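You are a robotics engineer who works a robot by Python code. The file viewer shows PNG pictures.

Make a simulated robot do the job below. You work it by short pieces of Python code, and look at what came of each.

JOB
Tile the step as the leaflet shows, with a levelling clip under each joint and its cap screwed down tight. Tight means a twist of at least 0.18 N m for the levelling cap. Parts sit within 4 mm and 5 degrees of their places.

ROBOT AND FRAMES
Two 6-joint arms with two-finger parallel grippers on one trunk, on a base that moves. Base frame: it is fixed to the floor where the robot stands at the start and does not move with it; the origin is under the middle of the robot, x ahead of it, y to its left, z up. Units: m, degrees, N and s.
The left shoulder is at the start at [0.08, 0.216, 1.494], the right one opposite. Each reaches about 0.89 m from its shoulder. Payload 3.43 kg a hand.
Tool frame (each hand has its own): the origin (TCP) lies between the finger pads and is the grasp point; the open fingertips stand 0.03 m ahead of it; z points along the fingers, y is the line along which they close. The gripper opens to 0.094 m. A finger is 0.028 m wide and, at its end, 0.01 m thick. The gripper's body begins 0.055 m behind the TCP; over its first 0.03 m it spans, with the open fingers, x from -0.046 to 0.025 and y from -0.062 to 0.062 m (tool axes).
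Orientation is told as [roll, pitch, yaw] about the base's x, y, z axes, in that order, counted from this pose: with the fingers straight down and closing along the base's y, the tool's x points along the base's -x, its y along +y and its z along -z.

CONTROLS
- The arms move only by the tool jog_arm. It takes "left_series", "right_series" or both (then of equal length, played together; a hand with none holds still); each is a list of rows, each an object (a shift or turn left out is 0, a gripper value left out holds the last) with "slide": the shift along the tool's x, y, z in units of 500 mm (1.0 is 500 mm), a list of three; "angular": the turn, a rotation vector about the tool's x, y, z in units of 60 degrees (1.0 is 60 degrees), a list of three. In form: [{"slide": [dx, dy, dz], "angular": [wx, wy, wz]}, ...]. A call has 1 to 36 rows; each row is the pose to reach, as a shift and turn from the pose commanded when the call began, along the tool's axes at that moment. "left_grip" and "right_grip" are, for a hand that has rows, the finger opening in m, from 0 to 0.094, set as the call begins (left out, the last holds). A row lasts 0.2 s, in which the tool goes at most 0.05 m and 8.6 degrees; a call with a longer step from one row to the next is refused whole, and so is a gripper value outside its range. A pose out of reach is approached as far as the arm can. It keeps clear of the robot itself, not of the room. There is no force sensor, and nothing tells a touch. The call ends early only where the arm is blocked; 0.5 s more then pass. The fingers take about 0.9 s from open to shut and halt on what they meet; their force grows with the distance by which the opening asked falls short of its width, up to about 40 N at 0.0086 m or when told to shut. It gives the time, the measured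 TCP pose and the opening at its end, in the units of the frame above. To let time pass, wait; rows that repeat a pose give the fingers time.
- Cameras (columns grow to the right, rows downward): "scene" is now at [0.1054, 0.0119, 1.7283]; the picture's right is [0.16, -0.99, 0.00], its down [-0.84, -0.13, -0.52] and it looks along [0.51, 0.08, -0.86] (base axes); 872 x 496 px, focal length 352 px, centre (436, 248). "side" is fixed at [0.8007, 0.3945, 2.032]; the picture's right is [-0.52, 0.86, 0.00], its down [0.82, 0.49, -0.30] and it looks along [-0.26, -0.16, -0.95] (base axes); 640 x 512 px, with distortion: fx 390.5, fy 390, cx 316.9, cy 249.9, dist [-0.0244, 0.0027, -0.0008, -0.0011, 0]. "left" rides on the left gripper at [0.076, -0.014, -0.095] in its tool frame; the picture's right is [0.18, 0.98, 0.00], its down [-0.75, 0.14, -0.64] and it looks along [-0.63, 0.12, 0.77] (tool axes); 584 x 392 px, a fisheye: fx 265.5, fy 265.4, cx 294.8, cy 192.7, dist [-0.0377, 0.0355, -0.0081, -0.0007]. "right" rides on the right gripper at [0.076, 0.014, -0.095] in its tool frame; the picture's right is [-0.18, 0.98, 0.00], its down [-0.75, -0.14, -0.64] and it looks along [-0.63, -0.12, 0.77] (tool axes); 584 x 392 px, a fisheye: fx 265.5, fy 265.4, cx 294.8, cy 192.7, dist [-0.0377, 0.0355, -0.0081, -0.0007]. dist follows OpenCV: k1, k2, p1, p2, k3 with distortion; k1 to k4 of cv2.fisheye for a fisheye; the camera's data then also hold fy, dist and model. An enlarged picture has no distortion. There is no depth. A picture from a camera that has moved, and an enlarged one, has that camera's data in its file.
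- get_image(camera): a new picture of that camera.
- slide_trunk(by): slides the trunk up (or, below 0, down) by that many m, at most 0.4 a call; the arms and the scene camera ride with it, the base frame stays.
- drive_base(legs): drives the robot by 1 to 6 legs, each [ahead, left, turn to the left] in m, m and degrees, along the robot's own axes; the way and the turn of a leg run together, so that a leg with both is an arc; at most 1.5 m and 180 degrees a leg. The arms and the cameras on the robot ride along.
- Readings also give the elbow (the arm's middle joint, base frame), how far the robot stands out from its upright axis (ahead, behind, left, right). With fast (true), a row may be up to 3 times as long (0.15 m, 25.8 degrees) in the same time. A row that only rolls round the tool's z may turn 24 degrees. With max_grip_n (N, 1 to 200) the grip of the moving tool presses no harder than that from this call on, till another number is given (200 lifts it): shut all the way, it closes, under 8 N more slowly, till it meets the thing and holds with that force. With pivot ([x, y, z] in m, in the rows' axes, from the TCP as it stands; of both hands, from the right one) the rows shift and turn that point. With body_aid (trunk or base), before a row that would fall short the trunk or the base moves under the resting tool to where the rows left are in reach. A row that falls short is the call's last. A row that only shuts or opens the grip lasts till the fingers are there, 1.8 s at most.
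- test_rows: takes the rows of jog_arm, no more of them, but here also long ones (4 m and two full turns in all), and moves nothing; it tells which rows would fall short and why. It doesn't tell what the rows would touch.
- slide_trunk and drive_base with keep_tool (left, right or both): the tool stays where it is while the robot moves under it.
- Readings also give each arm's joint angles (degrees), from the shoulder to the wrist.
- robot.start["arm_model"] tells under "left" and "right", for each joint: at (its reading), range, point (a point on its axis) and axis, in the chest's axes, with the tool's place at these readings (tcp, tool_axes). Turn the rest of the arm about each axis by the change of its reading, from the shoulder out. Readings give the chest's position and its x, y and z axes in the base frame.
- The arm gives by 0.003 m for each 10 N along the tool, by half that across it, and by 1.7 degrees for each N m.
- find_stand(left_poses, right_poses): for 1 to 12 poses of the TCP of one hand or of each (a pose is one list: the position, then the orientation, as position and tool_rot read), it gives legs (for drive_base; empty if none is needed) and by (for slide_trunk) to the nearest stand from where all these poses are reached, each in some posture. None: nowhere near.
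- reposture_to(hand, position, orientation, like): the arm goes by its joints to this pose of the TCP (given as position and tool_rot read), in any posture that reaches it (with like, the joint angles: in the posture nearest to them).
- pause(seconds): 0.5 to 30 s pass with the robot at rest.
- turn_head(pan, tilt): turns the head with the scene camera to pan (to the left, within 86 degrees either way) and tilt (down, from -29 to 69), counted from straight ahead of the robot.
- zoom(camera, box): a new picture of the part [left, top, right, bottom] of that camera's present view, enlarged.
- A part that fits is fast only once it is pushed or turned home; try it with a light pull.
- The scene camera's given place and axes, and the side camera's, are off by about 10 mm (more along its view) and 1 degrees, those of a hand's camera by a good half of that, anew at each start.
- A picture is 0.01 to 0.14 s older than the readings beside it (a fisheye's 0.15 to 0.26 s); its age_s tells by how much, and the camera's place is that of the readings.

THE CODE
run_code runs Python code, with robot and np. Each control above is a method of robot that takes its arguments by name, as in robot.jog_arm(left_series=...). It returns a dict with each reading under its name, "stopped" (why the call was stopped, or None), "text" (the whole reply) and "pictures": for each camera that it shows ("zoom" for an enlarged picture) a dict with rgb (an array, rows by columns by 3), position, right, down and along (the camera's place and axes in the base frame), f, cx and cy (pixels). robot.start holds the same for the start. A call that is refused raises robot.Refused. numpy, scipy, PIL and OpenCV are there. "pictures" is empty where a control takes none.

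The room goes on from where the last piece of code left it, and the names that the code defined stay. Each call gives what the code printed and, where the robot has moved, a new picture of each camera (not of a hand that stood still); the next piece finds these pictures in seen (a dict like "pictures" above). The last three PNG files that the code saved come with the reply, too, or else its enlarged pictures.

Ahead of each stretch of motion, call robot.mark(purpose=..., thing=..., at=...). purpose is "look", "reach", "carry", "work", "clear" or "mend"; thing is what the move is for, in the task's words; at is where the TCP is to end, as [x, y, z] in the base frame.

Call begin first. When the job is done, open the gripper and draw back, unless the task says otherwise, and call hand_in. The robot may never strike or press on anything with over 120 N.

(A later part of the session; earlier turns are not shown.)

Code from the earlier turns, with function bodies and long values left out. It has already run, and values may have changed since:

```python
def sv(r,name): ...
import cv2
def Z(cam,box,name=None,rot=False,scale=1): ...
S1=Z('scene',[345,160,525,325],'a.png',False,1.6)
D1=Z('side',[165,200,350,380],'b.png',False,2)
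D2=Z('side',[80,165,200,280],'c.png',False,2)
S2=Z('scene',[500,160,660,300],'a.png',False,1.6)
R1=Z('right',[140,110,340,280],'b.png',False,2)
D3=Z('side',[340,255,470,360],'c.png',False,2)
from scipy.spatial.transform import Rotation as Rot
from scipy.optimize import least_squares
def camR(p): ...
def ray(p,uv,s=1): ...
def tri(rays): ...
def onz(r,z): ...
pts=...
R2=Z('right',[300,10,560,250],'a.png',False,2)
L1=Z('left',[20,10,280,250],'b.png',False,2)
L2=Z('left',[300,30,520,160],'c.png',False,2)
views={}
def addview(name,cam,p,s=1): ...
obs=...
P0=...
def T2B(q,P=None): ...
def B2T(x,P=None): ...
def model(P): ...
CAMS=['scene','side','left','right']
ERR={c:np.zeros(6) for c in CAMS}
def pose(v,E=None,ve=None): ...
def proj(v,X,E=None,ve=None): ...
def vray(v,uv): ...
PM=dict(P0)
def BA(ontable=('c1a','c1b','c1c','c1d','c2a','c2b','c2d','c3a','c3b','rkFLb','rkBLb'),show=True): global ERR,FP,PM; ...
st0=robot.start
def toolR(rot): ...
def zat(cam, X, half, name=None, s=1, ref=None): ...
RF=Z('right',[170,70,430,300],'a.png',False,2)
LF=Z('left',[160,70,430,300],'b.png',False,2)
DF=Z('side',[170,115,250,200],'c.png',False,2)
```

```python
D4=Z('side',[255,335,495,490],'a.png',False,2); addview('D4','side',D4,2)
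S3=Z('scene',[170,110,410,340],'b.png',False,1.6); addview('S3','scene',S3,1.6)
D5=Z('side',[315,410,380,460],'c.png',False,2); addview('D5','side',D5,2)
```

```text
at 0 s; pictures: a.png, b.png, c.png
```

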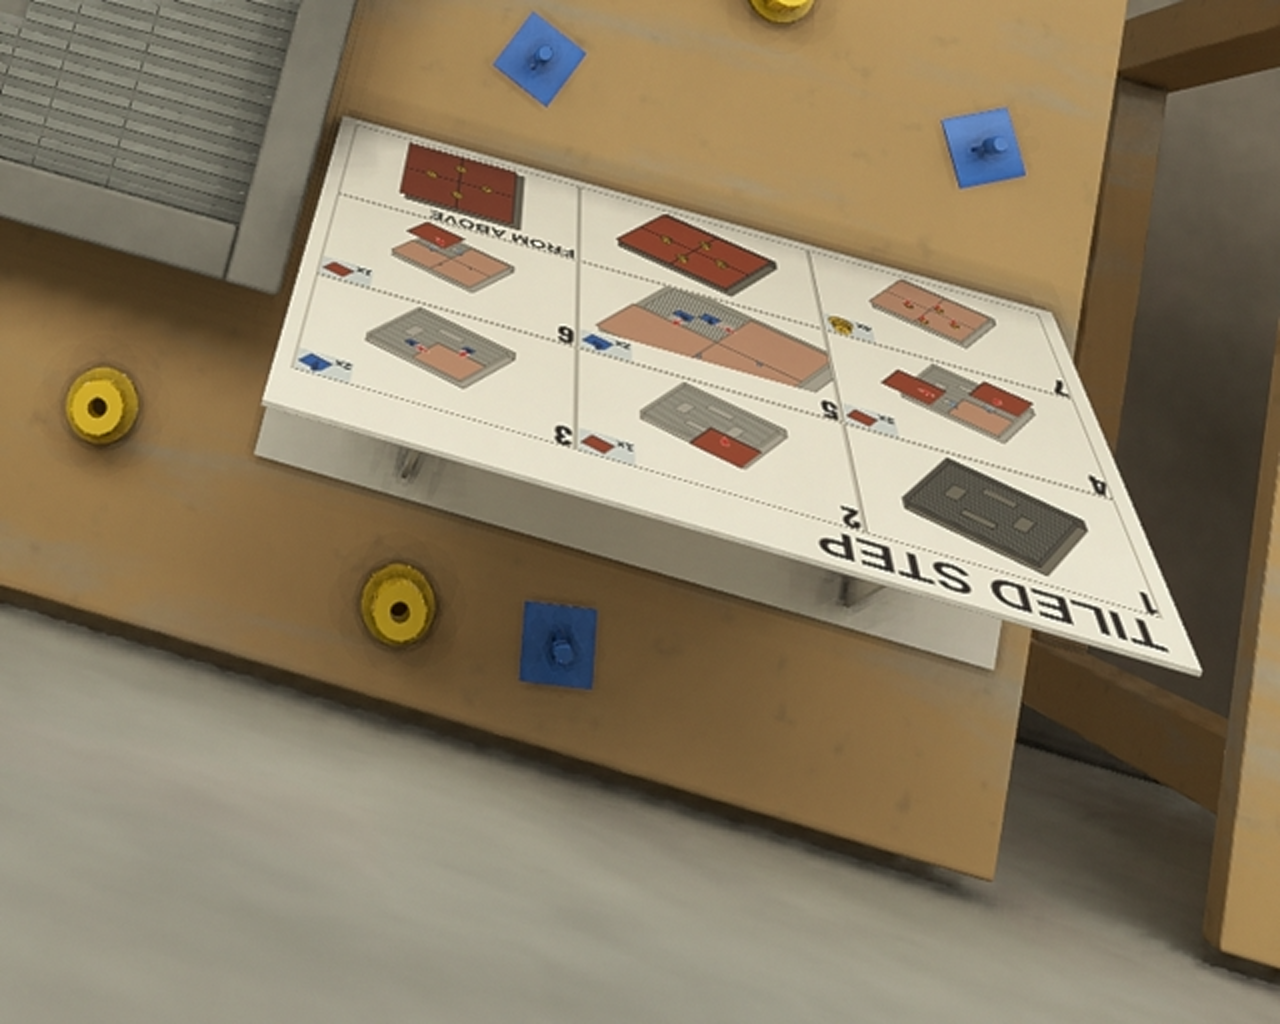

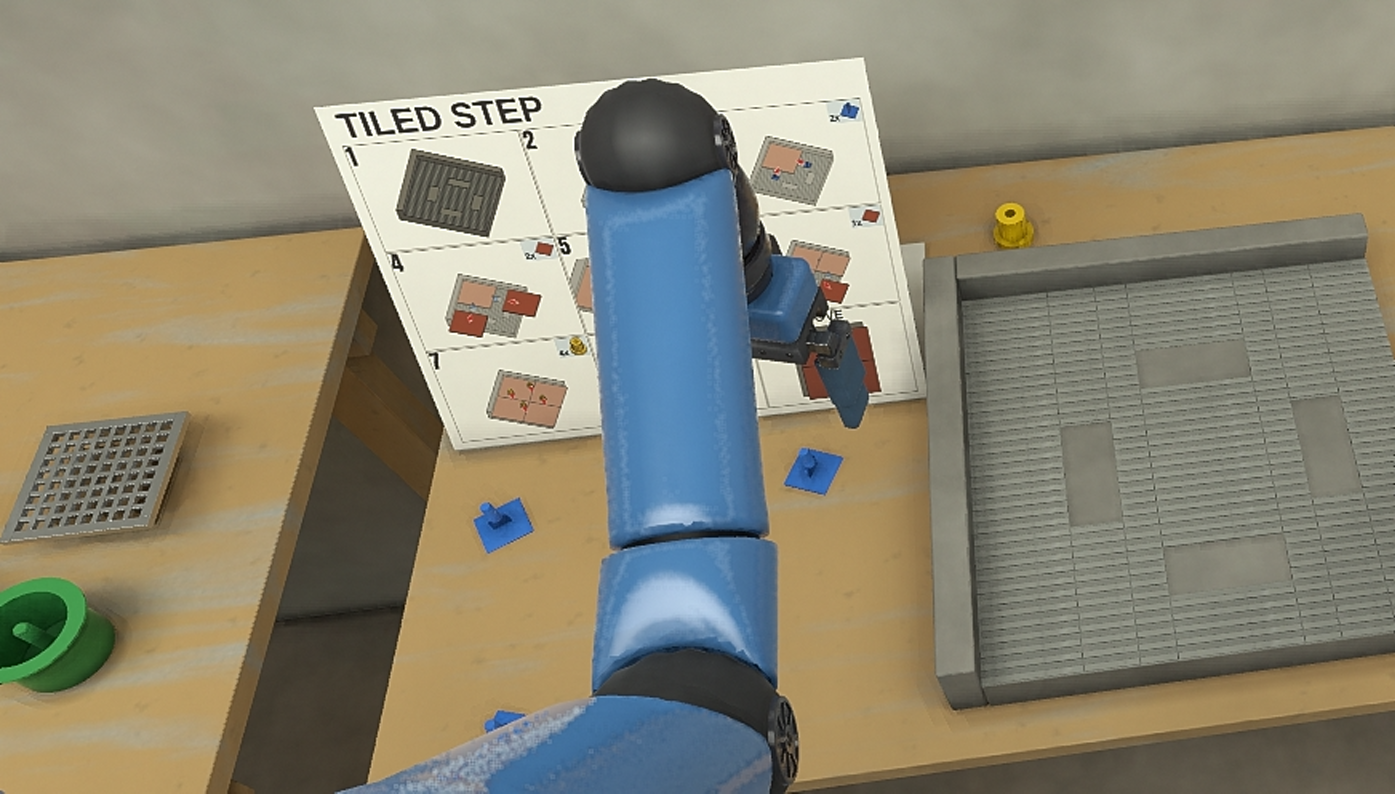

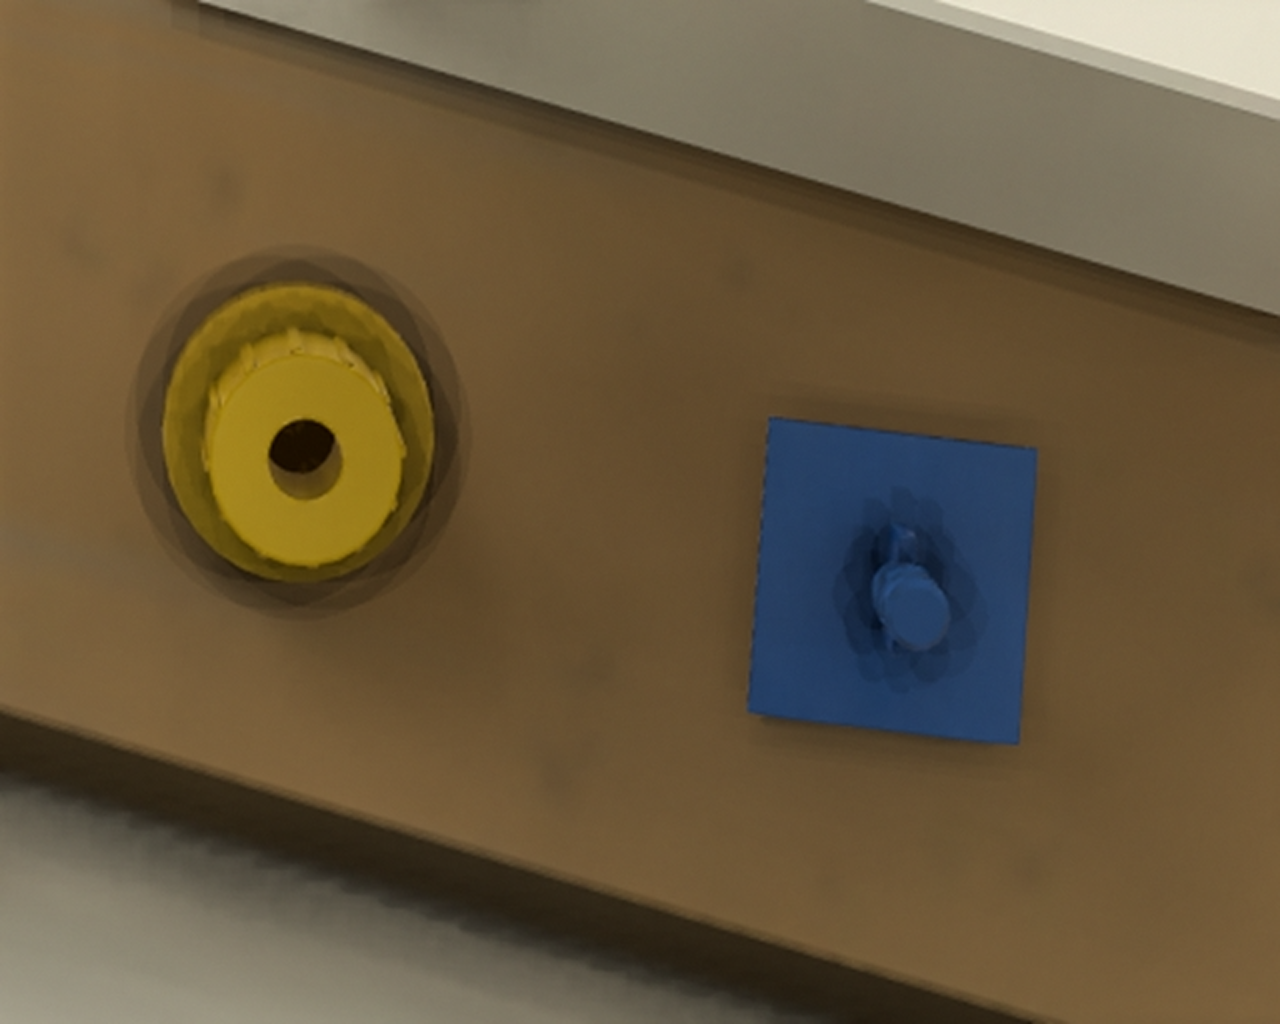

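```python
AM=st0['arm_model']
def FKc(h,q,allp=False):
    m=AM[h]; R=np.eye(3); t=np.zeros(3); pts_=[]
    for i in range(7):
        p=np.array(m['point'][i]); pts_.append(R@p+t)
        if i==2: continue
        a=np.array(m['axis'][i],float); a/=np.linalg.norm(a)
        Ri=Rot.from_rotvec(a*np.radians(q[i]-m['at'][i])).as_matrix()
        t=t+R@(p-Ri@p); R=R@Ri
    Rt=R@np.array(m['tool_axes']).T; u,s,vt=np.linalg.svd(Rt)
    out=(R@np.array(m['tcp'])+t,u@vt)
    return out+(pts_,) if allp else out
def orth(R):
    u,s,vt=np.linalg.svd(R); return u@vt
# nominal mounts in tool frame
MNT={}
for h,sg in(('left',-1),('right',1)):
    c=np.array([0.076,0.014*sg,-0.095])
    al=np.array([-0.6303,-0.118*sg,0.7673]); rt=np.array([-0.1835*sg,0.983,0]); al/=np.linalg.norm(al); rt-=al*(rt@al); rt/=np.linalg.norm(rt)
    MNT[h]=(c,np.stack([rt,np.cross(al,rt),al],1))
POSES={'l0':(np.array([0.5449,0.3689,1.0522]),toolR([0,0,0])),'r0':(np.array([0.5141,-0.1563,1.0523]),toolR([0,0,0]))}
def addhand(name,h,p,s,pid):
    t,R=POSES[pid]; views[name]=dict(cam=h,p=p,s=s,R=R@MNT[h][1],o=t+R@MNT[h][0],pid=pid)
for n,p in(('R1',R1),('R2',R2),('RF',RF)): addhand(n,'right',p,2,'r0')
for n,p in(('L1',L1),('L2',L2),('LF',LF)): addhand(n,'left',p,2,'l0')
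for n in views:
    if views[n]['cam']=='scene': views[n]['pid']='s0'
    if views[n]['cam']=='side': views[n]['pid']=None
# tool point observations: (view, pose id, function of G -> tool coords, pixel, sigma)
G=dict(fw=0.014,fz=0.03,fy=0.0,sa=0.025,sb=0.05,sx=0.025,sz=-0.062,oy=0.008,oz=0.028)
GS=dict(fw=0.0005,fz=0.0007,fy=0.0005,sa=0.02,sb=0.02,sx=0.003,sz=0.02,oy=0.001,oz=0.001)
G0=dict(G)
def tip(sx,sy,op=0.094): return lambda g:np.array([sx*g['fw'],sy*(op/2+g['fy']),g['fz']])
def screw(k,sy): return lambda g:np.array([g['sx'],sy*g[k],g['sz']])
def otip(sy,op=0.094): return lambda g:np.array([0,sy*(op/2+g['oy']),g['oz']])
tobs=[('RF','r0',tip(1,-1),(205,472),2),('RF','r0',tip(-1,-1),(272,608),3),('RF','r0',tip(1,1),(867,354),2),('RF','r0',tip(-1,1),(866,524),4),
('LF','l0',tip(1,-1),(311,338),2),('LF','l0',tip(-1,-1),(307,502),5),('LF','l0',tip(1,1),(903,448),2),('LF','l0',tip(-1,1),(844,575),3),
('RF','r0',screw('sa',-1),(118,1022),2),('RF','r0',screw('sa',1),(798,952),2),('RF','r0',screw('sb',1),(1116,919),2),
('LF','l0',screw('sb',-1),(136,774),2),('LF','l0',screw('sa',-1),(389,806),2),('LF','l0',screw('sa',1),(944,877),2),('LF','l0',screw('sb',1),(1147,903),3),
('DF','r0',otip(1),(788,908),6)]
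obs+=[('RF','bedFR',(614,221)),('RF','botFR',(611,183)),('RF','seam0',(797,136)),('RF','seam1',(953,55)),('RF','rkFL',(421,493)),('RF','rkBL',(613,764)),('RF','rkFLb',(435,430)),
('LF','c1a',(687,294)),('LF','c1b',(781,323)),('LF','c1c',(741,412)),('LF','c1d',(652,384)),('LF','k2',(1140,131)),
('S3','lfTL',(314,107)),('S3','lfTR',(863,58)),('S3','lfBL',(455,449)),('D4','lfTL',(1199,669)),('D4','lfTR',(264,401)),('D4','lfBL',(1047,312)),('D4','lfBR',(342,118)),('LF','lfBR',(484,514)),('L2','lfBL',(761,901)),
('S3','k3',(1010,213)),('D4','k3',(97,407)),('S3','c2a',(533,528)),('S3','c2b',(487,553)),('S3','c2c',(473,520)),('S3','c2d',(520,498)),('S3','lbase',(924,243)),('D4','lbase',(254,456))]
PE={}
def poseE(v,E,PEs):
    e=E[v['cam']]; o=v['o']+v['R']@e[:3]; R=v['R']@Rot.from_rotvec(e[3:]).as_matrix()
    pid=v.get('pid')
    if pid in PEs:
        d=PEs[pid]; c=POSES[pid][0] if pid in POSES else v['o']; dR=Rot.from_rotvec(d[3:]).as_matrix()
        o=c+d[:3]+dR@(o-c); R=dR@R
    return o,R
def pose(v,E=None,ve=None): return poseE(v,E or ERR,PE if ve is None else ve)
def toolpose(pid,PEs=None):
    PEs=PE if PEs is None else PEs
    t,R=POSES[pid]; d=PEs.get(pid,np.zeros(6)); return t+d[:3],Rot.from_rotvec(d[3:]).as_matrix()@R
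PSIG={}
extra=[]
def BA(show=True,showfree=True):
    global PM,ERR,FP,PE,G,LAST
    keys=list(PM); m=model(PM); gk=list(G)
    from collections import Counter
    cnt=Counter(k for k,_ in {(o[1],views[o[0]].get('pid')) for o in obs})
    free=sorted(k for k in cnt if k not in m and cnt[k]>1)
    X0=[tri([vray(o[0],o[2]) for o in obs if o[1]==k])[0] for k in free]
    pids=sorted({views[o[0]].get('pid') for o in obs+tobs}-{None})
    x0=np.concatenate([[PM[k] for k in keys],[G[k] for k in gk]]+[ERR[c] for c in CAMS]+[PE.get(p,np.zeros(6)) for p in pids]+X0)
    n0=len(keys); n=n0+len(gk); n2=n+24+6*len(pids)
    def un(x):
        P=dict(zip(keys,x[:n0])); g=dict(zip(gk,x[n0:n])); E={c:x[n+6*i:n+6*i+6] for i,c in enumerate(CAMS)}
        Q={p:x[n+24+6*i:n+30+6*i] for i,p in enumerate(pids)}
        F={k:x[n2+3*i:n2+3+3*i] for i,k in enumerate(free)}; return P,g,E,Q,F
    byv={}
    for o in obs:
        if o[1] in m or o[1] in free: byv.setdefault(o[0],[]).append(o)
    lab=[]
    def res(x,L=None):
        P,g,E,Q,F=un(x); m=model(P); m.update(F); r=[]
        for v,os_ in byv.items():
            d=(proj(views[v],np.array([m[o[1]] for o in os_]),E,Q)-np.array([o[2] for o in os_]))/np.array([[o[3] if len(o)>3 else 2.0] for o in os_])
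            r+=list(d.ravel())
            if L is not None: L+=[(v,o[1]) for o in os_ for _ in(0,1)]
        for i,(v,pid,f,a,sg) in enumerate(tobs):
            t,R=toolpose(pid,Q); r+=list((proj(views[v],t+R@f(g),E,Q)-a)/sg)
            if L is not None: L+=[(v,'tool',i)]*2
        for c in CAMS:
            s=(0.008,0.8) if c in('scene','side') else (0.004,0.45)
            r+=list(E[c][:3]/(np.array([s[0],s[0],s[0]*1.5])))+list(np.degrees(E[c][3:])/s[1])
        for p in pids:
            a,b=PSIG.get(p,(0.0007,0.12)); r+=list(Q[p][:3]/a)+list(np.degrees(Q[p][3:])/b)
        r+=[(g[k]-G0[k])/GS[k] for k in gk]
        for k in F:
            if k[0]=='c' and k[-1] in 'abcd' and len(k)==3: r.append((F[k][2]-P['zt']-0.002)/0.001)
            if k in('rkFLb','rkBLb'): r.append((F[k][2]-P['zt'])/0.001)
        for f in extra: r+=list(np.atleast_1d(f(P,F)))
        return np.array(r)
    s=least_squares(res,x0,loss='soft_l1',x_scale='jac',max_nfev=60)
    PM,G,ERR,PE,FP=un(s.x); cov=np.linalg.pinv(s.jac.T@s.jac); res(s.x,lab); LAST=s
    if show:
        print('rms',np.sqrt(np.mean(s.fun**2)),'bad',[(lab[i],round(float(s.fun[i]),1)) for i in range(len(lab)) if abs(s.fun[i])>3])
        print(' '.join('%s=%.4f(%.1f)'%(k,v,1000*np.sqrt(cov[i,i])) for i,(k,v) in enumerate(PM.items())))
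        print(' '.join('%s=%.4f'%kv for kv in G.items()))
        for c in CAMS: print(c,ERR[c][:3]*1000,np.degrees(ERR[c][3:]))
        for p in pids: print(p,(PE[p][:3]*1000).round(1),np.degrees(PE[p][3:]).round(2))
        if showfree:
            for k in FP: print(k,B2T(FP[k]))
BA()
zt=PM['zt']
for n,v,a,z in [('tabBL','D4',(994,880),zt),('tabB','D4',(0,585),zt),('lbaseL','D4',(994,668),zt),('k4','D5',(305,459),zt+0.033),('c4a','D5',(769,417),zt),('c4b','D5',(1037,448),zt),('c4c','D5',(1019,744),zt),('c4d','D5',(749,712),zt),('tabF','D1',(300,0),zt),('tabF2','D3',(1280,148),zt),('tabFR','S2',(1127,740),zt),('tabF3','S3',(1395,681),zt)]:
    print(n,B2T(onz(vray(v,a),z)))
print(B2T([0,0,0]))
```

```text
rms 0.8284587298354836 bad [(('R2', 'bedFR'), 9.6), (('R2', 'pL_FR'), 4.9), (('L1', 'bwRB'), -3.5)]
ox=0.7926(1.8) oy=0.3369(1.1) yaw=16.7297(120.4) zb=0.8416(2.1) zt=0.7975(2.3) zw=0.8703(2.2) W=0.0284(0.6) Lu=0.3829(1.2) Lv=0.3828(1.2) v1=-0.0799(0.6) v2=-0.1231(0.6) v3=-0.1536(0.6) v4=-0.2529(0.8) v5=-0.2831(0.9) v6=-0.3265(1.0) u1=-0.0808(1.1) u2=-0.1230(1.1) u3=-0.1543(0.9) u4=-0.2540(1.0) u5=-0.2846(1.1) u6=-0.3278(1.2)
fw=0.0135 fz=0.0299 fy=0.0003 sa=0.0214 sb=0.0390 sx=0.0238 sz=-0.0628 oy=0.0086 oz=0.0284
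scene [0.9103 4.9565 5.9774] [0.2537 0.3855 0.1502]
side [ -1.653  -13.0652  -3.5326] [-0.5282  0.0026 -0.794 ]
left [ -3.0161   3.7446 -11.6167] [-0.4051  0.0547 -0.5969]
right [ 3.112  -1.1374 -1.2452] [ 0.3126 -0.3232  0.2079]
l0 [-0.1 -0.   0.2] [ 0.04 -0.07 -0.  ]
r0 [ 0.1  0.1 -0.2] [-0.01  0.08 -0.03]
s0 [-0. -0. -0.] [-0.   -0.01 -0.01]
c1a [-0.1673  0.1322  0.7992]
c1b [-0.1518  0.1685  0.7988]
c1c [-0.1151  0.1528  0.7995]
c1d [-0.131   0.1166  0.7993]
c2a [-0.1685  0.38    0.7996]
c2b [-0.1862  0.4161  0.7995]
c2c [-0.1507  0.4336  0.7993]
c2d [-0.133   0.3973  0.7993]
c3a [-0.3437  0.3476  0.7996]
c3b [-0.3321  0.3854  0.7995]
k1 [-0.3548  0.2403  0.8335]
k2 [-0.2188  0.2719  0.8326]
k3 [ 0.1112 -0.0516  0.8337]
lbase [0.1156 0.0386 0.7995]
lfBL [-0.0782  0.4566  0.8059]
lfBR [-0.0769  0.0379  0.8024]
lfTL [0.0695 0.4571 1.0656]
lfTR [0.0706 0.0387 1.064 ]
rkBL [-0.1745 -0.484   0.8463]
rkBLb [-0.1732 -0.4841  0.799 ]
rkBR [-0.174  -0.5087  0.8477]
rkFL [-0.3332 -0.4839  0.8458]
rkFLb [-0.3324 -0.4843  0.7973]
rkFR [-0.333  -0.5096  0.8463]
t1far [-0.1554 -0.514   1.0098]
t1nb [-0.3527 -0.5118  0.8087]
t3far [-0.1555 -0.6056  1.0104]
t3near [-0.3542 -0.607   1.0081]
t4far [-0.1554 -0.6522  1.0092]
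t4near [-0.3543 -0.6528  1.0079]
tabBL [0.2158 0.4779 0.7975]
tabB [ 0.2169 -0.0795  0.7975]
lbaseL [0.114  0.4604 0.7975]
k4 [0.168  0.1359 0.8305]
c4a [0.1486 0.2037 0.7975]
c4b [0.1422 0.2433 0.7975]
c4c [0.1819 0.2498 0.7975]
c4d [0.1881 0.2103 0.7975]
tabF [-0.4232 -0.4947  0.7975]
tabF2 [-0.4234  0.4618  0.7975]
tabFR [-0.4232 -0.802   0.7975]
tabF3 [-0.4077 -0.3253  0.7975]
[-0.8561 -0.0945  0.    ]
at 0 s; pictures: none, as the robot has not moved
```

```python
obs=[o for o in obs if (o[0],o[1]) not in (('R2','bedFR'),('R2','pL_FR'))]+[('R2','botFR',(193,796))]
D6=Z('side',[220,0,470,250],'a.png',False,2); addview('D6','side',D6,2); views['D6']['pid']=None
S4=Z('scene',[240,290,600,496],'b.png',False,1.6); addview('S4','scene',S4,1.6); views['S4']['pid']='s0'
print('wall',B2T(onz(vray('S3',(275,622)),0)),B2T(onz(vray('S3',(403,604)),0)),B2T(onz(vray('S2',(1000,416)),0)),B2T(onz(vray('S2',(1190,393)),0)))
for q in ([0.165,0.227,0.85],[0.168,0.136,0.85],[0.111,-0.052,0.85],[0.25,0.0,0.85],[0.3,-0.1,0.85]):
    for h in('left','right'):
        r=robot.find_stand(**{h+'_poses':[list(T2B(q))+[0,0,16.7]]}); print(q,h,r['text'])
```

```text
wall [0.2262 1.1794 0.    ] [0.2305 0.9909 0.    ] [ 0.2273 -1.4359  0.    ] [ 0.2272 -1.646   0.    ]
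[0.165, 0.227, 0.85] left legs: [[0.225, 0.15, 0.0], [0.0, 0.0, -15.0]]
by: -0.3
[0.165, 0.227, 0.85] right legs: [[0.225, 0.225, 0.0], [0.0, 0.0, 90.0]]
by: -0.2
[0.168, 0.136, 0.85] left legs: [[0.225, 0.15, 0.0], [0.0, 0.0, -15.0]]
by: -0.3
[0.168, 0.136, 0.85] right legs: [[0.225, 0.225, 0.0], [0.0, 0.0, 90.0]]
by: -0.2
[0.111, -0.052, 0.85] left legs: [[0.3, -0.075, 0.0], [0.0, 0.0, -30.0]]
by: -0.2
[0.111, -0.052, 0.85] right legs: [[0.225, 0.15, 0.0], [0.0, 0.0, 60.0]]
by: -0.2
[0.25, 0.0, 0.85] left legs: [[0.225, 0.225, 0.0], [0.0, 0.0, -60.0]]
by: -0.3
[0.25, 0.0, 0.85] right legs: None
by: None
[0.3, -0.1, 0.85] left legs: None
by: None
[0.3, -0.1, 0.85] right legs: None
by: None
at 0 s; pictures: scene, side, a.png, b.png
```

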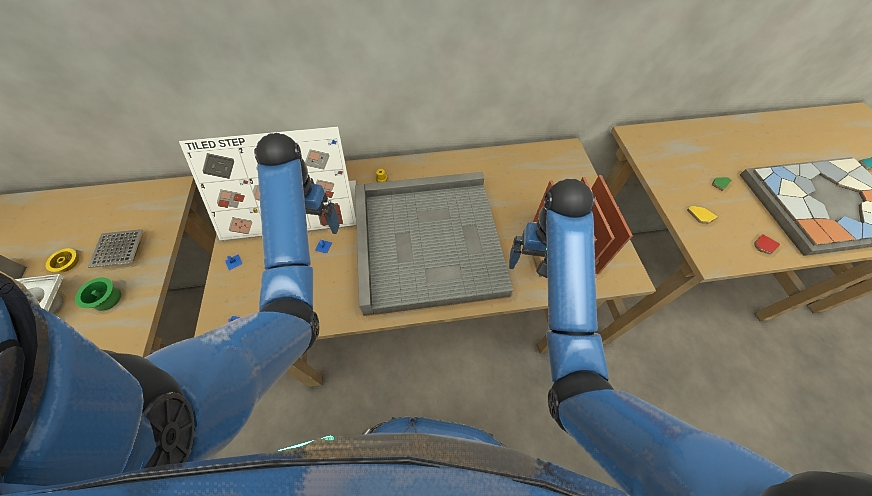

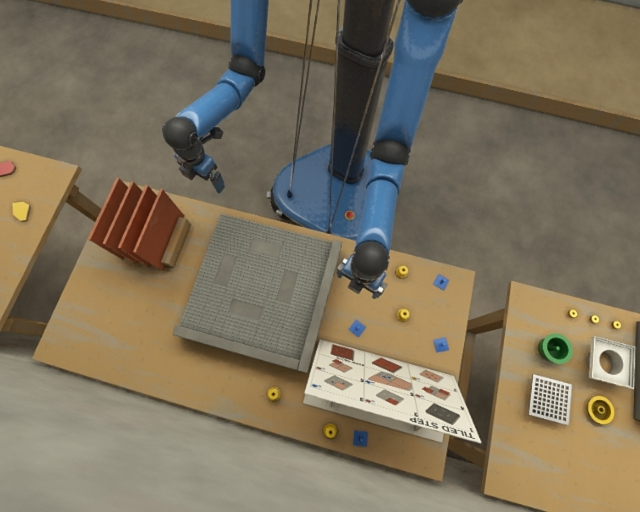

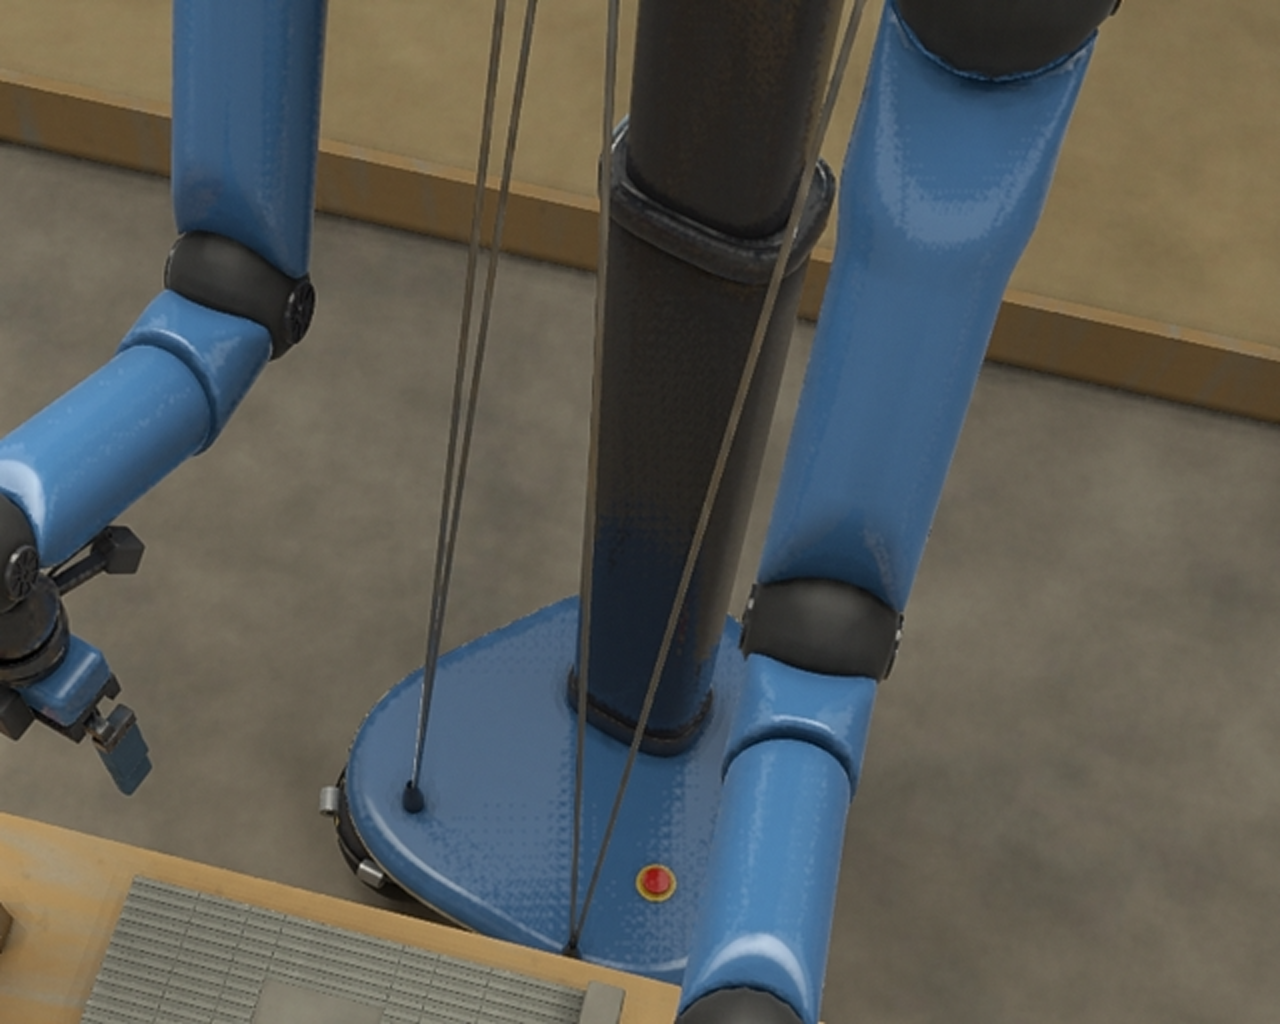

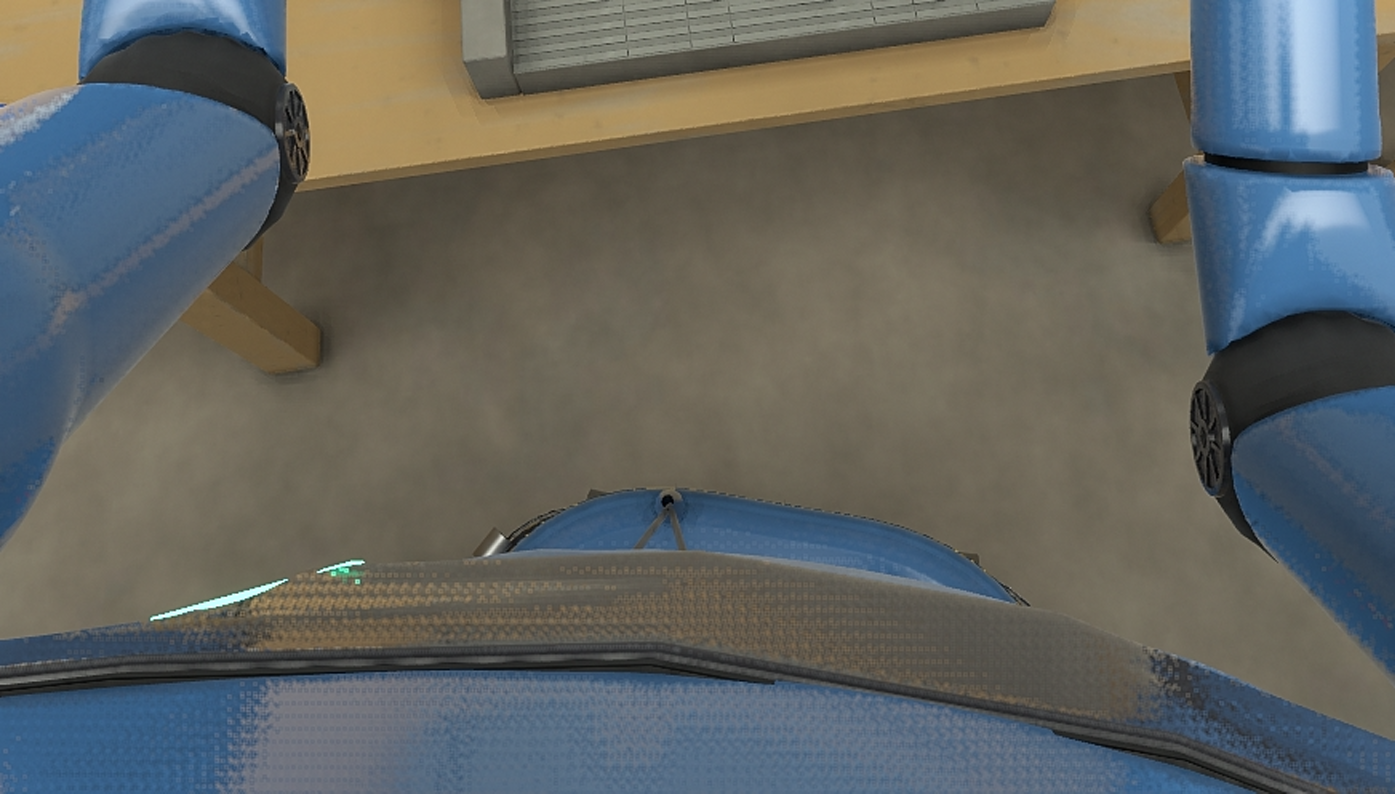

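```python
print('anchorL',tri([vray('D6',(571,948)),vray('S4',(668,499)),vray('R2',(365,285)),vray('L1',(810,228))]))
print('anchorR',tri([vray('D6',(416,785)),vray('R2',(90,250))]))
def plane(v,a,b):
    o,d1=vray(v,a); _,d2=vray(v,b); n=np.cross(d1,d2); n/=np.linalg.norm(n); return n,n@o
def line_at(pls,z):
    A=np.array([p[0] for p in pls]+[[0,0,100]]); b=np.array([p[1] for p in pls]+[100*z]); return np.linalg.lstsq(A,b,rcond=None)[0]
for nm,pls in {'L-inner':[plane('D6',(573,940),(613,0)),plane('L1',(803,205),(710,0)),plane('R2',(367,275),(432,0))],'L-outer':[plane('D6',(577,935),(862,0)),plane('L1',(805,205),(745,0)),plane('R2',(369,275),(472,0))]}.items():
    print(nm,[line_at(pls,z) for z in(0.25,0.8,1.3)])
print('legL',B2T(onz(vray('S4',(320,365)),0)),B2T(onz(vray('S4',(268,374)),0)),B2T(onz(vray('S4',(321,325)),0)),'legR',B2T(onz(vray('S4',(1160,243)),0)))
print('baseedge',onz(vray('D6',(322,800)),0.08),onz(vray('D6',(365,880)),0.08),onz(vray('S4',(475,548)),0.08))
print('column',tri([vray('D6',(655,883)),vray('R2',(402,35)),vray('L1',(857,5))]))
# forearm size
for v,a,b,X in(('S2',(510,500),(779,500),[0.42,-0.17,1.21]),):
    o,d1=vray(v,a);_,d2=vray(v,b); print('forearm width',np.linalg.norm(np.array(X)-o)*np.linalg.norm(d1-d2))
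o,d1=vray('DF',(70,220));_,d2=vray('DF',(475,205)); print('ball',np.linalg.norm(np.array([0.514,-0.1566,1.2575])-o)*np.linalg.norm(d1-d2))
o,d1=vray('DF',(510,275));_,d2=vray('DF',(275,-20)); print('forearm diag',np.linalg.norm(np.array([0.47,-0.16,1.24])-o)*np.linalg.norm(d1-d2))
for q,rot in (([0.30,0.1,0.85],[0,0,16.7]),([0.27,0.1,0.85],[0,0,16.7]),([0.28,-0.1,0.85],[0,0,16.7]),([0.24,-0.1,0.85],[0,0,16.7]),([0.24,0.227,0.85],[0,0,16.7]),([0.22,0.227,0.85],[0,0,16.7])):
    r=robot.find_stand(left_poses=[list(T2B(q))+rot]); print(q,r['text'].replace('\n',' '), None if r['legs'] is None else B2T([r['legs'][0][0],r['legs'][0][1],0]))
```

```text
anchorL (array([0.2245, 0.1096, 0.3127]), [np.float64(0.004141909125293484), np.float64(0.0027679412359685987), np.float64(0.005858110905546597), np.float64(0.0015579971439833348)])
anchorR (array([ 0.1417, -0.1619,  0.2956]), [np.float64(0.0018289286002191882), np.float64(0.001828928600219243)])
L-inner [array([0.2302, 0.1165, 0.25  ]), array([0.1221, 0.0416, 0.8   ]), array([ 0.0237, -0.0264,  1.3   ])]
L-outer [array([0.2324, 0.1086, 0.25  ]), array([0.1024, 0.1152, 0.8   ]), array([-0.0158,  0.1212,  1.3   ])]
legL [-0.3712  0.3558  0.    ] [-0.3728  0.4169  0.    ] [-0.3246  0.3557  0.    ] legR [-0.3722 -0.6853  0.    ]
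baseedge [ 0.1499 -0.3257  0.08  ] [ 0.2165 -0.2114  0.08  ] [0.1699 0.3218 0.08  ]
column (array([0.0852, 0.145 , 0.2647]), [np.float64(0.002466266919579495), np.float64(0.005904381620196882), np.float64(0.003448077929069178)])
forearm width 0.07356514714763138
ball 0.07420090399375683
forearm diag 0.06824219794113212
[0.3, 0.1, 0.85] legs: None by: None None
[0.27, 0.1, 0.85] legs: None by: None None
[0.28, -0.1, 0.85] legs: None by: None None
[0.24, -0.1, 0.85] legs: [[0.3, 0.0, 0.0], [0.0, 0.0, -60.0]] by: -0.3 [-0.5688 -0.1808  0.    ]
[0.24, 0.227, 0.85] legs: [[0.225, 0.15, 0.0], [0.0, 0.0, -30.0]] by: -0.4 [-0.5974 -0.0156  0.    ]
[0.22, 0.227, 0.85] legs: [[0.225, 0.225, 0.0], [0.0, 0.0, -15.0]] by: -0.3 [-0.5758  0.0563  0.    ]
at 0 s; pictures: scene, side
```

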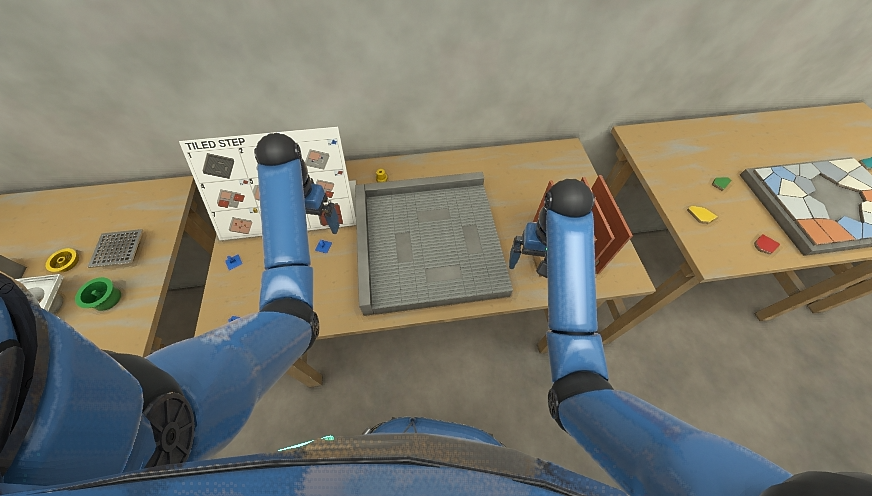

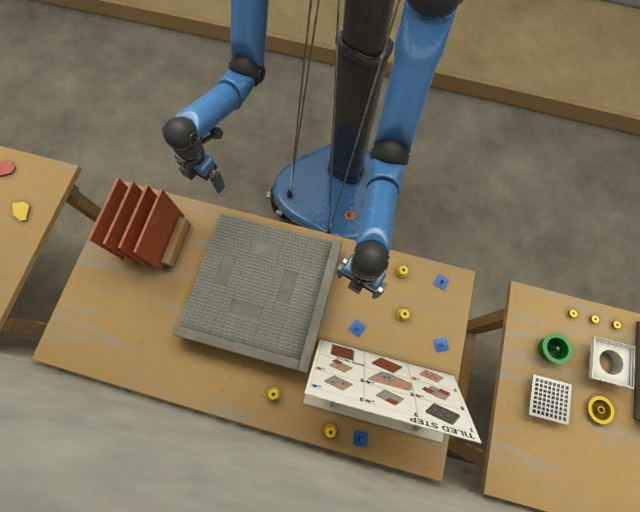

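```python
def Rz(a): return Rot.from_euler('z',a,degrees=True).as_matrix()
def Ry(a): return Rot.from_euler('y',a,degrees=True).as_matrix()
def Rx(a): return Rot.from_euler('x',a,degrees=True).as_matrix()
D0=np.diag([-1.,1,-1]); LA,LB,LT=0.3642,0.3197,0.205
LIM=np.array(AM['left']['range'])
def FK(h,q,allp=False):
    s=1 if h=='left' else -1
    S=np.array([0.0796,0.2156*s,0.0002]); Y=Rz(s*q[0]); dn=np.array([0,0,-1.])
    E=S+Y@Ry(-(q[1]+5.85))@dn*LA; W=E+Y@Ry(-(q[1]+q[3]-6.63))@dn*LB
    Rf=Y@Ry(-(q[1]+q[3])); R=Rf@Rz(s*q[4])@Ry(-q[5])@Rz(s*q[6])@D0
    t=W+R[:,2]*LT
    return (t,R,S,E,W,Rf@dn) if allp else (t,R)
for h in('left','right'):
    for q in (AM[h]['at'],[30,-10,0,60,70,-50,100]):
        a=FK(h,q);b=FKc(h,q); print((a[0]-b[0])*1000,np.degrees(Rot.from_matrix(a[1].T@b[1]).magnitude()))
def IK(h,t,R,ref=None,allsol=False):
    s=1 if h=='left' else -1
    S=np.array([0.0796,0.2156*s,0.0002]); d=t-R[:,2]*LT-S; D=np.linalg.norm(d)
    if D>LA+LB-1e-4: return [] if allsol else None
    out=[]
    for back in(0,1):
        yaw=np.degrees(np.arctan2(d[1],d[0])); r=np.hypot(d[0],d[1])
        if back: yaw=(yaw+360)%360-180; r=-r
        bend=np.degrees(np.arccos(np.clip((D*D-LA*LA-LB*LB)/(2*LA*LB),-1,1)))
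        a1=np.degrees(np.arctan2(r,-d[2]))-np.degrees(np.arctan2(LB*np.sin(np.radians(bend)),LA+LB*np.cos(np.radians(bend))))
        q2=a1-5.85; q4=bend+12.48
        M=(Rz(yaw)@Ry(-(q2+q4))).T@R@D0
        b=np.degrees(np.arccos(np.clip(M[2,2],-1,1))); a=np.degrees(np.arctan2(M[1,2],M[0,2])); c=np.degrees(np.arctan2(M[2,1],-M[2,0]))
        w=lambda x:(x+180)%360-180
        out+=[np.array([s*yaw,q2,0,q4,s*a,-b,s*c]),np.array([s*yaw,q2,0,q4,s*w(a+180),b,s*w(c+180)])]
    if allsol: return out
    if ref is None: return out[0]
    return min(out,key=lambda q:np.abs((q-ref+180)%360-180).sum())
def margin(q):
    m=np.minimum(q-LIM[:,0],LIM[:,1]-q); m[2]=99; m[3]=min(m[3],q[3]-22); return m.min()
def toC(st,t,R):  # stand (u,v,heading,zchest) in the table frame -> chest frame
    C=Rz(st[2]); return C.T@(np.asarray(t)-np.array([st[0],st[1],st[3]])),C.T@R
def ikT(h,st,t,R,ref=None): return IK(h,*toC(st,t,R),ref)
def RD(yaw=0,pitch=0): return Rz(yaw)@Ry(-pitch)@D0   # pitch>0: fingers lean forward
def Rtile(s): return Rz(-90*s)@Rx(90*s)@D0
print(Rtile(1).round(2))
for st in ([-0.856,-0.0945,-16.7,1.40],[-0.86,-0.2,0,1.40],[-0.86,-0.2,-10,1.40],[-0.86,-0.15,0,1.36],[-0.88,-0.2,-10,1.36]):
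    print(st)
    for n,h,t,R in [('t1','right',(-0.255,-0.514,1.0),RD()),('t1up','right',(-0.255,-0.514,1.055),RD()),('t4up','right',(-0.255,-0.652,1.055),RD()),('layL','right',(-0.42,-0.107,0.846),Rtile(1)),('layR','right',(-0.42,-0.31,0.846),Rtile(1)),('push','left',(-0.216,-0.102,0.873),RD()),('pB','left',(-0.102,-0.23,0.89),RD()),('c1','left',(-0.141,0.143,0.85),RD())]:
        q=ikT(h,st,t,R); print('  ',n,None if q is None else (q.round(0),round(margin(q))))
Z('side',[105,172,175,228],'a.png',False,2)
Z('scene',[585,170,640,280],'b.png',False,1.5)
```

```text
[-0.1319  0.0365  0.1158] 0.018118515753687028
[-0.0343 -0.0205  0.1057] 0.015608664673781995
[-0.1028  0.1189  0.076 ] 0.011459155749794349
[-0.001   0.0471  0.1431] 0.018016289992287108
[[-0.  0.  1.]
 [ 1.  0.  0.]
 [ 0.  1. -0.]]
[-0.856, -0.0945, -16.7, 1.4]
   t1 (array([  1.,  49.,   0.,  50.,  -0., -99., -18.]), 16)
   t1up (array([   1.,   50.,    0.,   57.,   -0., -108.,  -18.]), 7)
   t4up None
   layL (array([ -62.,    2.,    0.,   57., -117.,  -53., -140.]), 32)
   layR (array([ -20.,  -12.,    0.,   72., -173.,  -30.,  -96.]), -9)
   push (array([ -4.,  31.,   0.,  60.,   0., -91.,  21.]), 24)
   pB None
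   c1 (array([ 22.,  44.,   0.,  32.,   0., -76.,  -5.]), 10)
[-0.86, -0.2, 0, 1.4]
   t1 (array([  11.,   33.,    0.,   80.,   -0., -113.,  -11.]), 2)
   t1up (array([  11.,   36.,    0.,   85.,   -0., -121.,  -11.]), -6)
   t4up (array([  24.,   43.,    0.,   72.,   -0., -115.,  -24.]), 0)
   layL (array([ -63.,   10.,    0.,   47., -105.,  -68., -144.]), 25)
   layR (array([ -34.,  -16.,    0.,   75., -127.,  -45., -133.]), 37)
   push (array([-12.,  41.,   0.,  43.,   0., -84.,  12.]), 21)
   pB None
   c1 None
[-0.86, -0.2, -10, 1.4]
   t1 (array([  -1.,   39.,    0.,   69.,   -0., -108.,   -9.]), 7)
   t1up (array([  -1.,   42.,    0.,   74.,   -0., -116.,   -9.]), -1)
   t4up (array([  12.,   49.,    0.,   61.,   -0., -110.,  -22.]), 5)
   layL (array([ -69.,   17.,    0.,   37., -110.,  -65., -139.]), 15)
   layR (array([ -41.,  -11.,    0.,   70., -130.,  -42., -132.]), 34)
   push (array([ -1.,  31.,   0.,  60.,   0., -91.,  11.]), 24)
   pB None
   c1 None
[-0.86, -0.15, 0, 1.36]
   t1 (array([  16.,   37.,    0.,   80.,   -0., -117.,  -16.]), -2)
   t1up (array([  16.,   41.,    0.,   84.,   -0., -125.,  -16.]), -10)
   t4up (array([  29.,   49.,    0.,   68.,   -0., -117.,  -29.]), -2)
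   layL (array([ -59.,   -3.,    0.,   71., -102.,  -61., -155.]), 17)
   layR (array([ -20.,  -23.,    0.,   88., -139.,  -31., -126.]), 25)
   push (array([-17.,  42.,   0.,  47.,   0., -90.,  17.]), 25)
   pB None
   c1 None
[-0.88, -0.2, -10, 1.36]
   t1 (array([  -1.,   44.,    0.,   66.,   -0., -111.,   -9.]), 4)
   t1up (array([  -1.,   48.,    0.,   70.,   -0., -118.,   -9.]), -3)
   t4up (array([  11.,   55.,    0.,   57.,   -0., -111.,  -21.]), 4)
   layL (array([ -66.,   12.,    0.,   53., -106.,  -60., -151.]), 21)
   layR (array([ -38.,  -12.,    0.,   80., -124.,  -35., -140.]), 32)
   push (array([ -0.,  35.,   0.,  61.,   0., -96.,  10.]), 19)
   pB None
   c1 None
at 0 s; pictures: a.png, b.png
```

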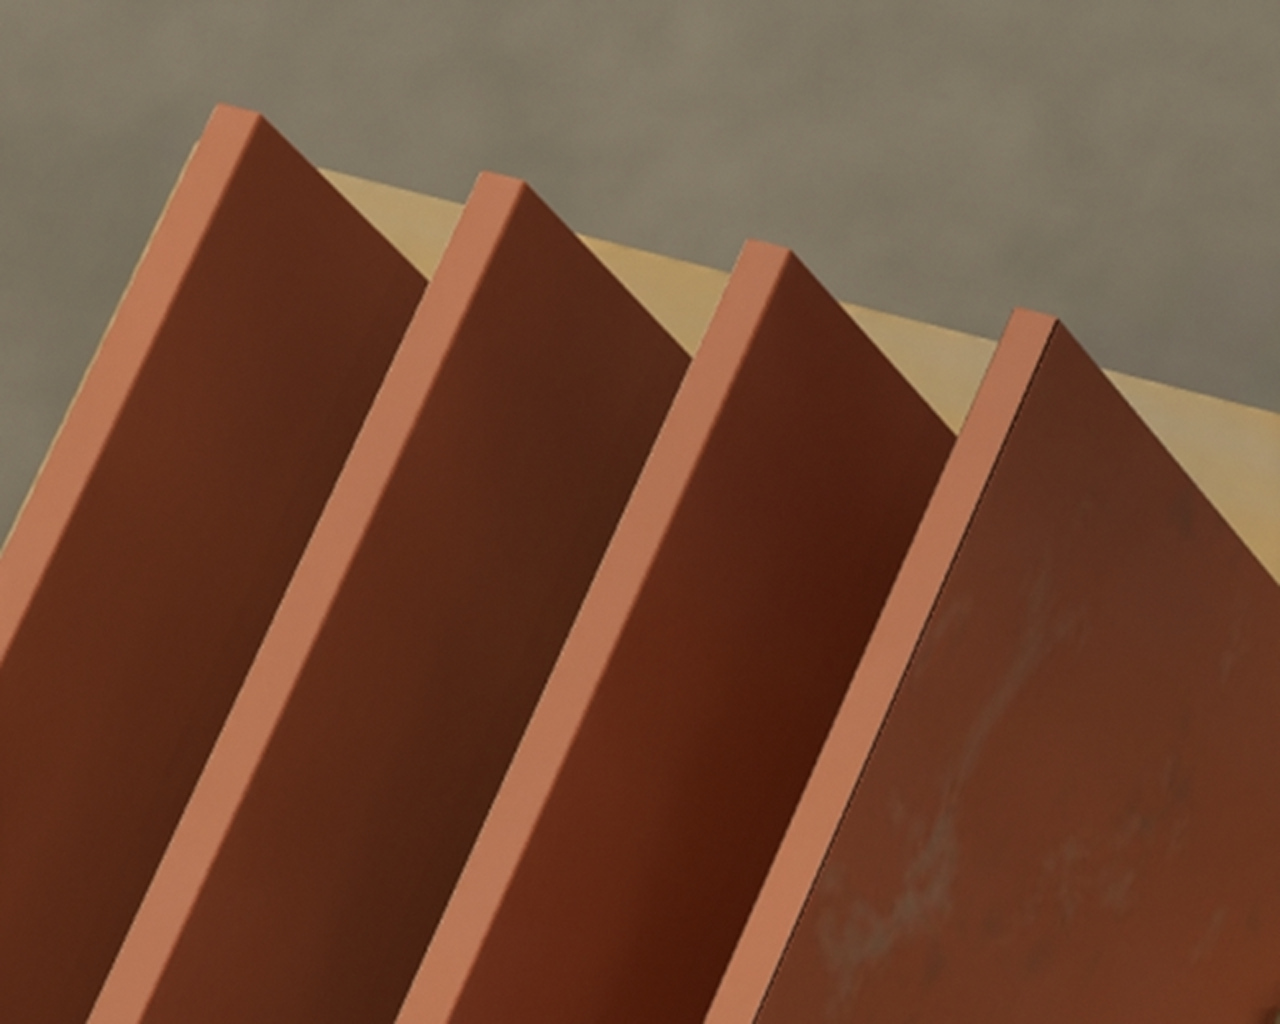

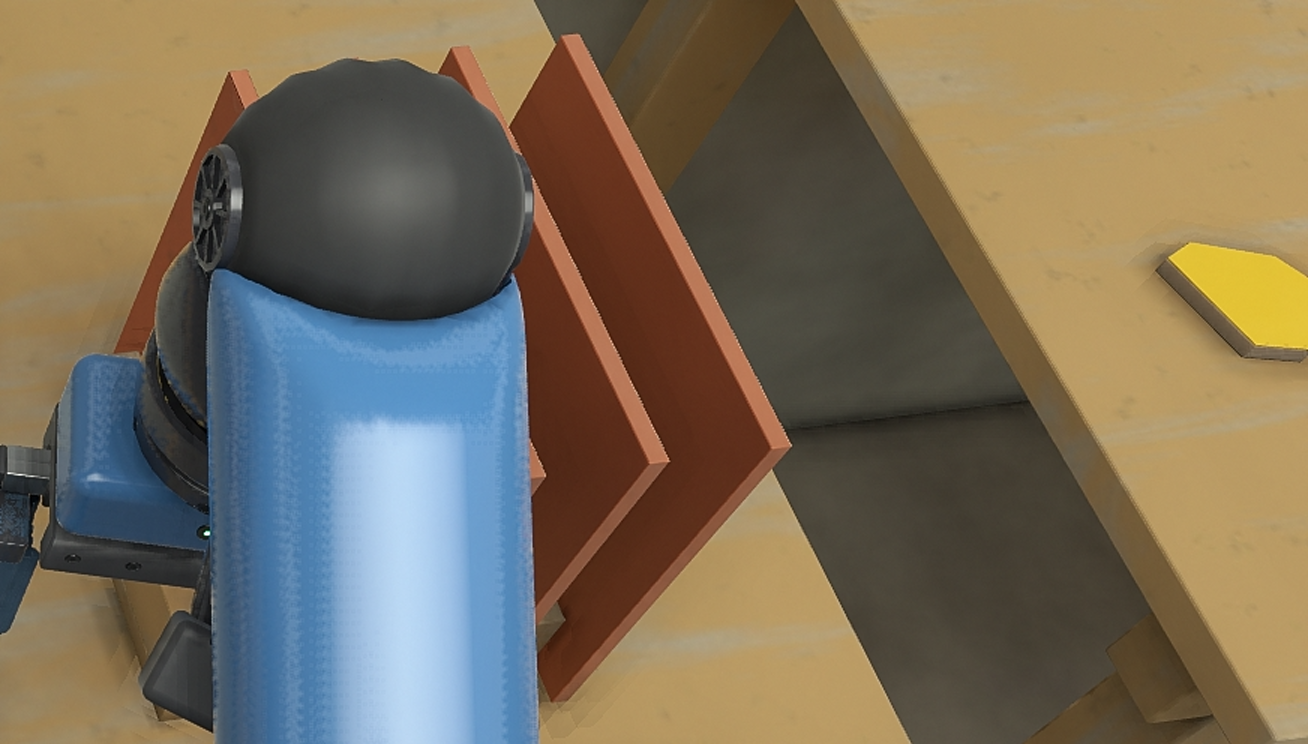

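```python
def handpts(h,op=0.03):
    sg=-1 if h=='left' else 1; P=[]
    for x in(-0.017,0.017):
        for y in(-0.044,-0.02,0.02,0.044):
            for z in(-0.063,-0.085,-0.105): P.append((x,y,z,0.009))
    for y in(-0.008,0.008):
        for z in(-0.065,-0.09): P.append((-0.037,y,z,0.01))
    for s in(-1,1):
        for x in(-0.009,0.009):
            P.append((x,s*(op/2+0.005),0.025,0.005)); P.append((x,s*(op/2+0.009),0.0,0.008)); P.append((x,s*(op/2+0.009),-0.045,0.008))
    P+=[(0.083,sg*0.015,-0.104,0.024),(0.055,sg*0.01,-0.115,0.012),(0,0,-0.13,0.036),(0,0,-0.165,0.036),(0,0,-0.205,0.039)]
    return np.array(P)
def armpts(h,st,q,op=0.03):
    t,R,S,E,W,a=FK(h,q,True); H=handpts(h,op)
    P=[t+H[:,:3]@R.T]; r=[H[:,3]]
    s=np.linspace(0.03,0.26,24)[:,None]; P.append(W-a*s); r.append(np.full(24,0.039))
    s=np.linspace(0,1,16)[:,None]; P.append(E+(S-E)*s); r.append(np.full(16,0.05))
    P=np.vstack(P)@Rz(st[2]).T+np.array([st[0],st[1],st[3]]); return P,np.concatenate(r)
LF0=np.array([-0.077,0.038,0.803]); LFe=np.array([0.147,0,0.262]); LFl=np.linalg.norm(LFe); LFe/=LFl
def dleaf(P):
    d=P-LF0; a=np.clip(d@LFe,0,LFl); b=np.clip(d[:,1],0,0.42)
    return np.linalg.norm(d-a[:,None]*LFe-b[:,None]*np.array([0,1,0]),axis=1)-0.003
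def dbox(P,lo,hi): return np.linalg.norm(np.maximum(0,np.maximum(np.array(lo)-P,P-np.array(hi))),axis=1)
def dseg(P,a,b):
    a=np.array(a);e=np.array(b)-a; s=np.clip((P-a)@e/(e@e),0,1); return np.linalg.norm(P-a-s[:,None]*e,axis=1)
def clear(h,st,q,op=0.03,det=False):
    P,r=armpts(h,st,q,op)
    c={'leaf':(dleaf(P)-r).min(),'wall':(0.228-P[:,0]-r).min(),'kerb':(np.minimum(dbox(P,(0,-0.385,0),(0.029,0.029,0.871)),dbox(P,(-0.385,0,0),(0.029,0.029,0.871)))-r).min(),'strut':(dseg(P,(0.105,0.122,0.8),(0.02,0.122,0.975))-r-0.006).min()}
    return c if det else min(c.values())
from scipy.optimize import differential_evolution
def dirR(az,tilt,roll): return Rz(az)@Ry(-tilt)@Rz(roll)@D0
def best(h,G_,umin=-0.59,tiltmax=70,seed=0):
    def f(x,det=False):
        st=[umin,x[0],x[1],x[2]]; R=dirR(x[3],x[4],x[5]); t=np.array(G_)-R[:,2]*0.02
        tc,Rc=toC(st,t,R); sols=IK(h,tc,Rc,allsol=True)
        if not sols: return 1+np.linalg.norm(tc-Rc[:,2]*LT-[0.08,0.216 if h=='left' else -0.216,0])
        q=max(sols[:2],key=margin); m=margin(q)
        if det: return x.round(3),q.round(0),{k:round(float(v),3) for k,v in clear(h,st,q,0.03,True).items()}
        return -clear(h,st,q)+0.005*max(0,5-m)
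    s=differential_evolution(f,[(-0.35,0.04),(-100,100),(1.0,1.5),(-180,180),(0,tiltmax),(-180,180)],seed=seed,maxiter=60,popsize=12,tol=1e-4)
    print(h,G_,tiltmax,*f(s.x,True))
import time;t0=time.time()
for tm in(3,20,70):
    best('left',(0.165,0.227,0.835),tiltmax=tm)
best('right',(0.165,0.227,0.835))
best('left',(0.168,0.136,0.822),tiltmax=3);best('left',(0.168,0.136,0.822),tiltmax=70)
print(time.time()-t0)
```

```text
left (0.165, 0.227, 0.835) 3 [   0.035  -58.319    1.442 -175.813    2.855   90.086] [  74.   43.    0.   27.   -1.  -73. -101.] {'leaf': -0.009, 'wall': 0.003, 'kerb': 0.2, 'strut': 0.096}
left (0.165, 0.227, 0.835) 20 [   0.037  -59.842    1.45   135.466    2.525 -142.586] [ 75.  42.   0.  27.  -2. -70. -21.] {'leaf': -0.009, 'wall': 0.012, 'kerb': 0.189, 'strut': 0.08}
left (0.165, 0.227, 0.835) 70 [ -0.346 -63.793   1.189  77.406  58.368 150.041] [ 101.   46.    0.   49.  -44.  -53. -156.] {'leaf': 0.025, 'wall': 0.025, 'kerb': 0.03, 'strut': 0.025}
right (0.165, 0.227, 0.835) 70 [-0.28  51.409  1.118 79.159 53.641  7.388] [ 13.  57.   0.  43.  37. -60. -55.] {'leaf': 0.023, 'wall': 0.023, 'kerb': 0.028, 'strut': 0.023}
left (0.168, 0.136, 0.822) 3 [   0.04   -65.014    1.465   -1.46     0.068 -125.934] [  73.   39.    0.   27.    0.  -66. -136.] {'leaf': -0.019, 'wall': -0.002, 'kerb': 0.132, 'strut': 0.038}
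left (0.168, 0.136, 0.822) 70 [ -0.194 -47.914   1.386  72.047  65.78  -38.09 ] [ 54.  32.   0.  30. -77. -59.  72.] {'leaf': 0.064, 'wall': 0.033, 'kerb': 0.033, 'strut': 0.033}
24.902248859405518
at 0 s; pictures: none, as the robot has not moved
```

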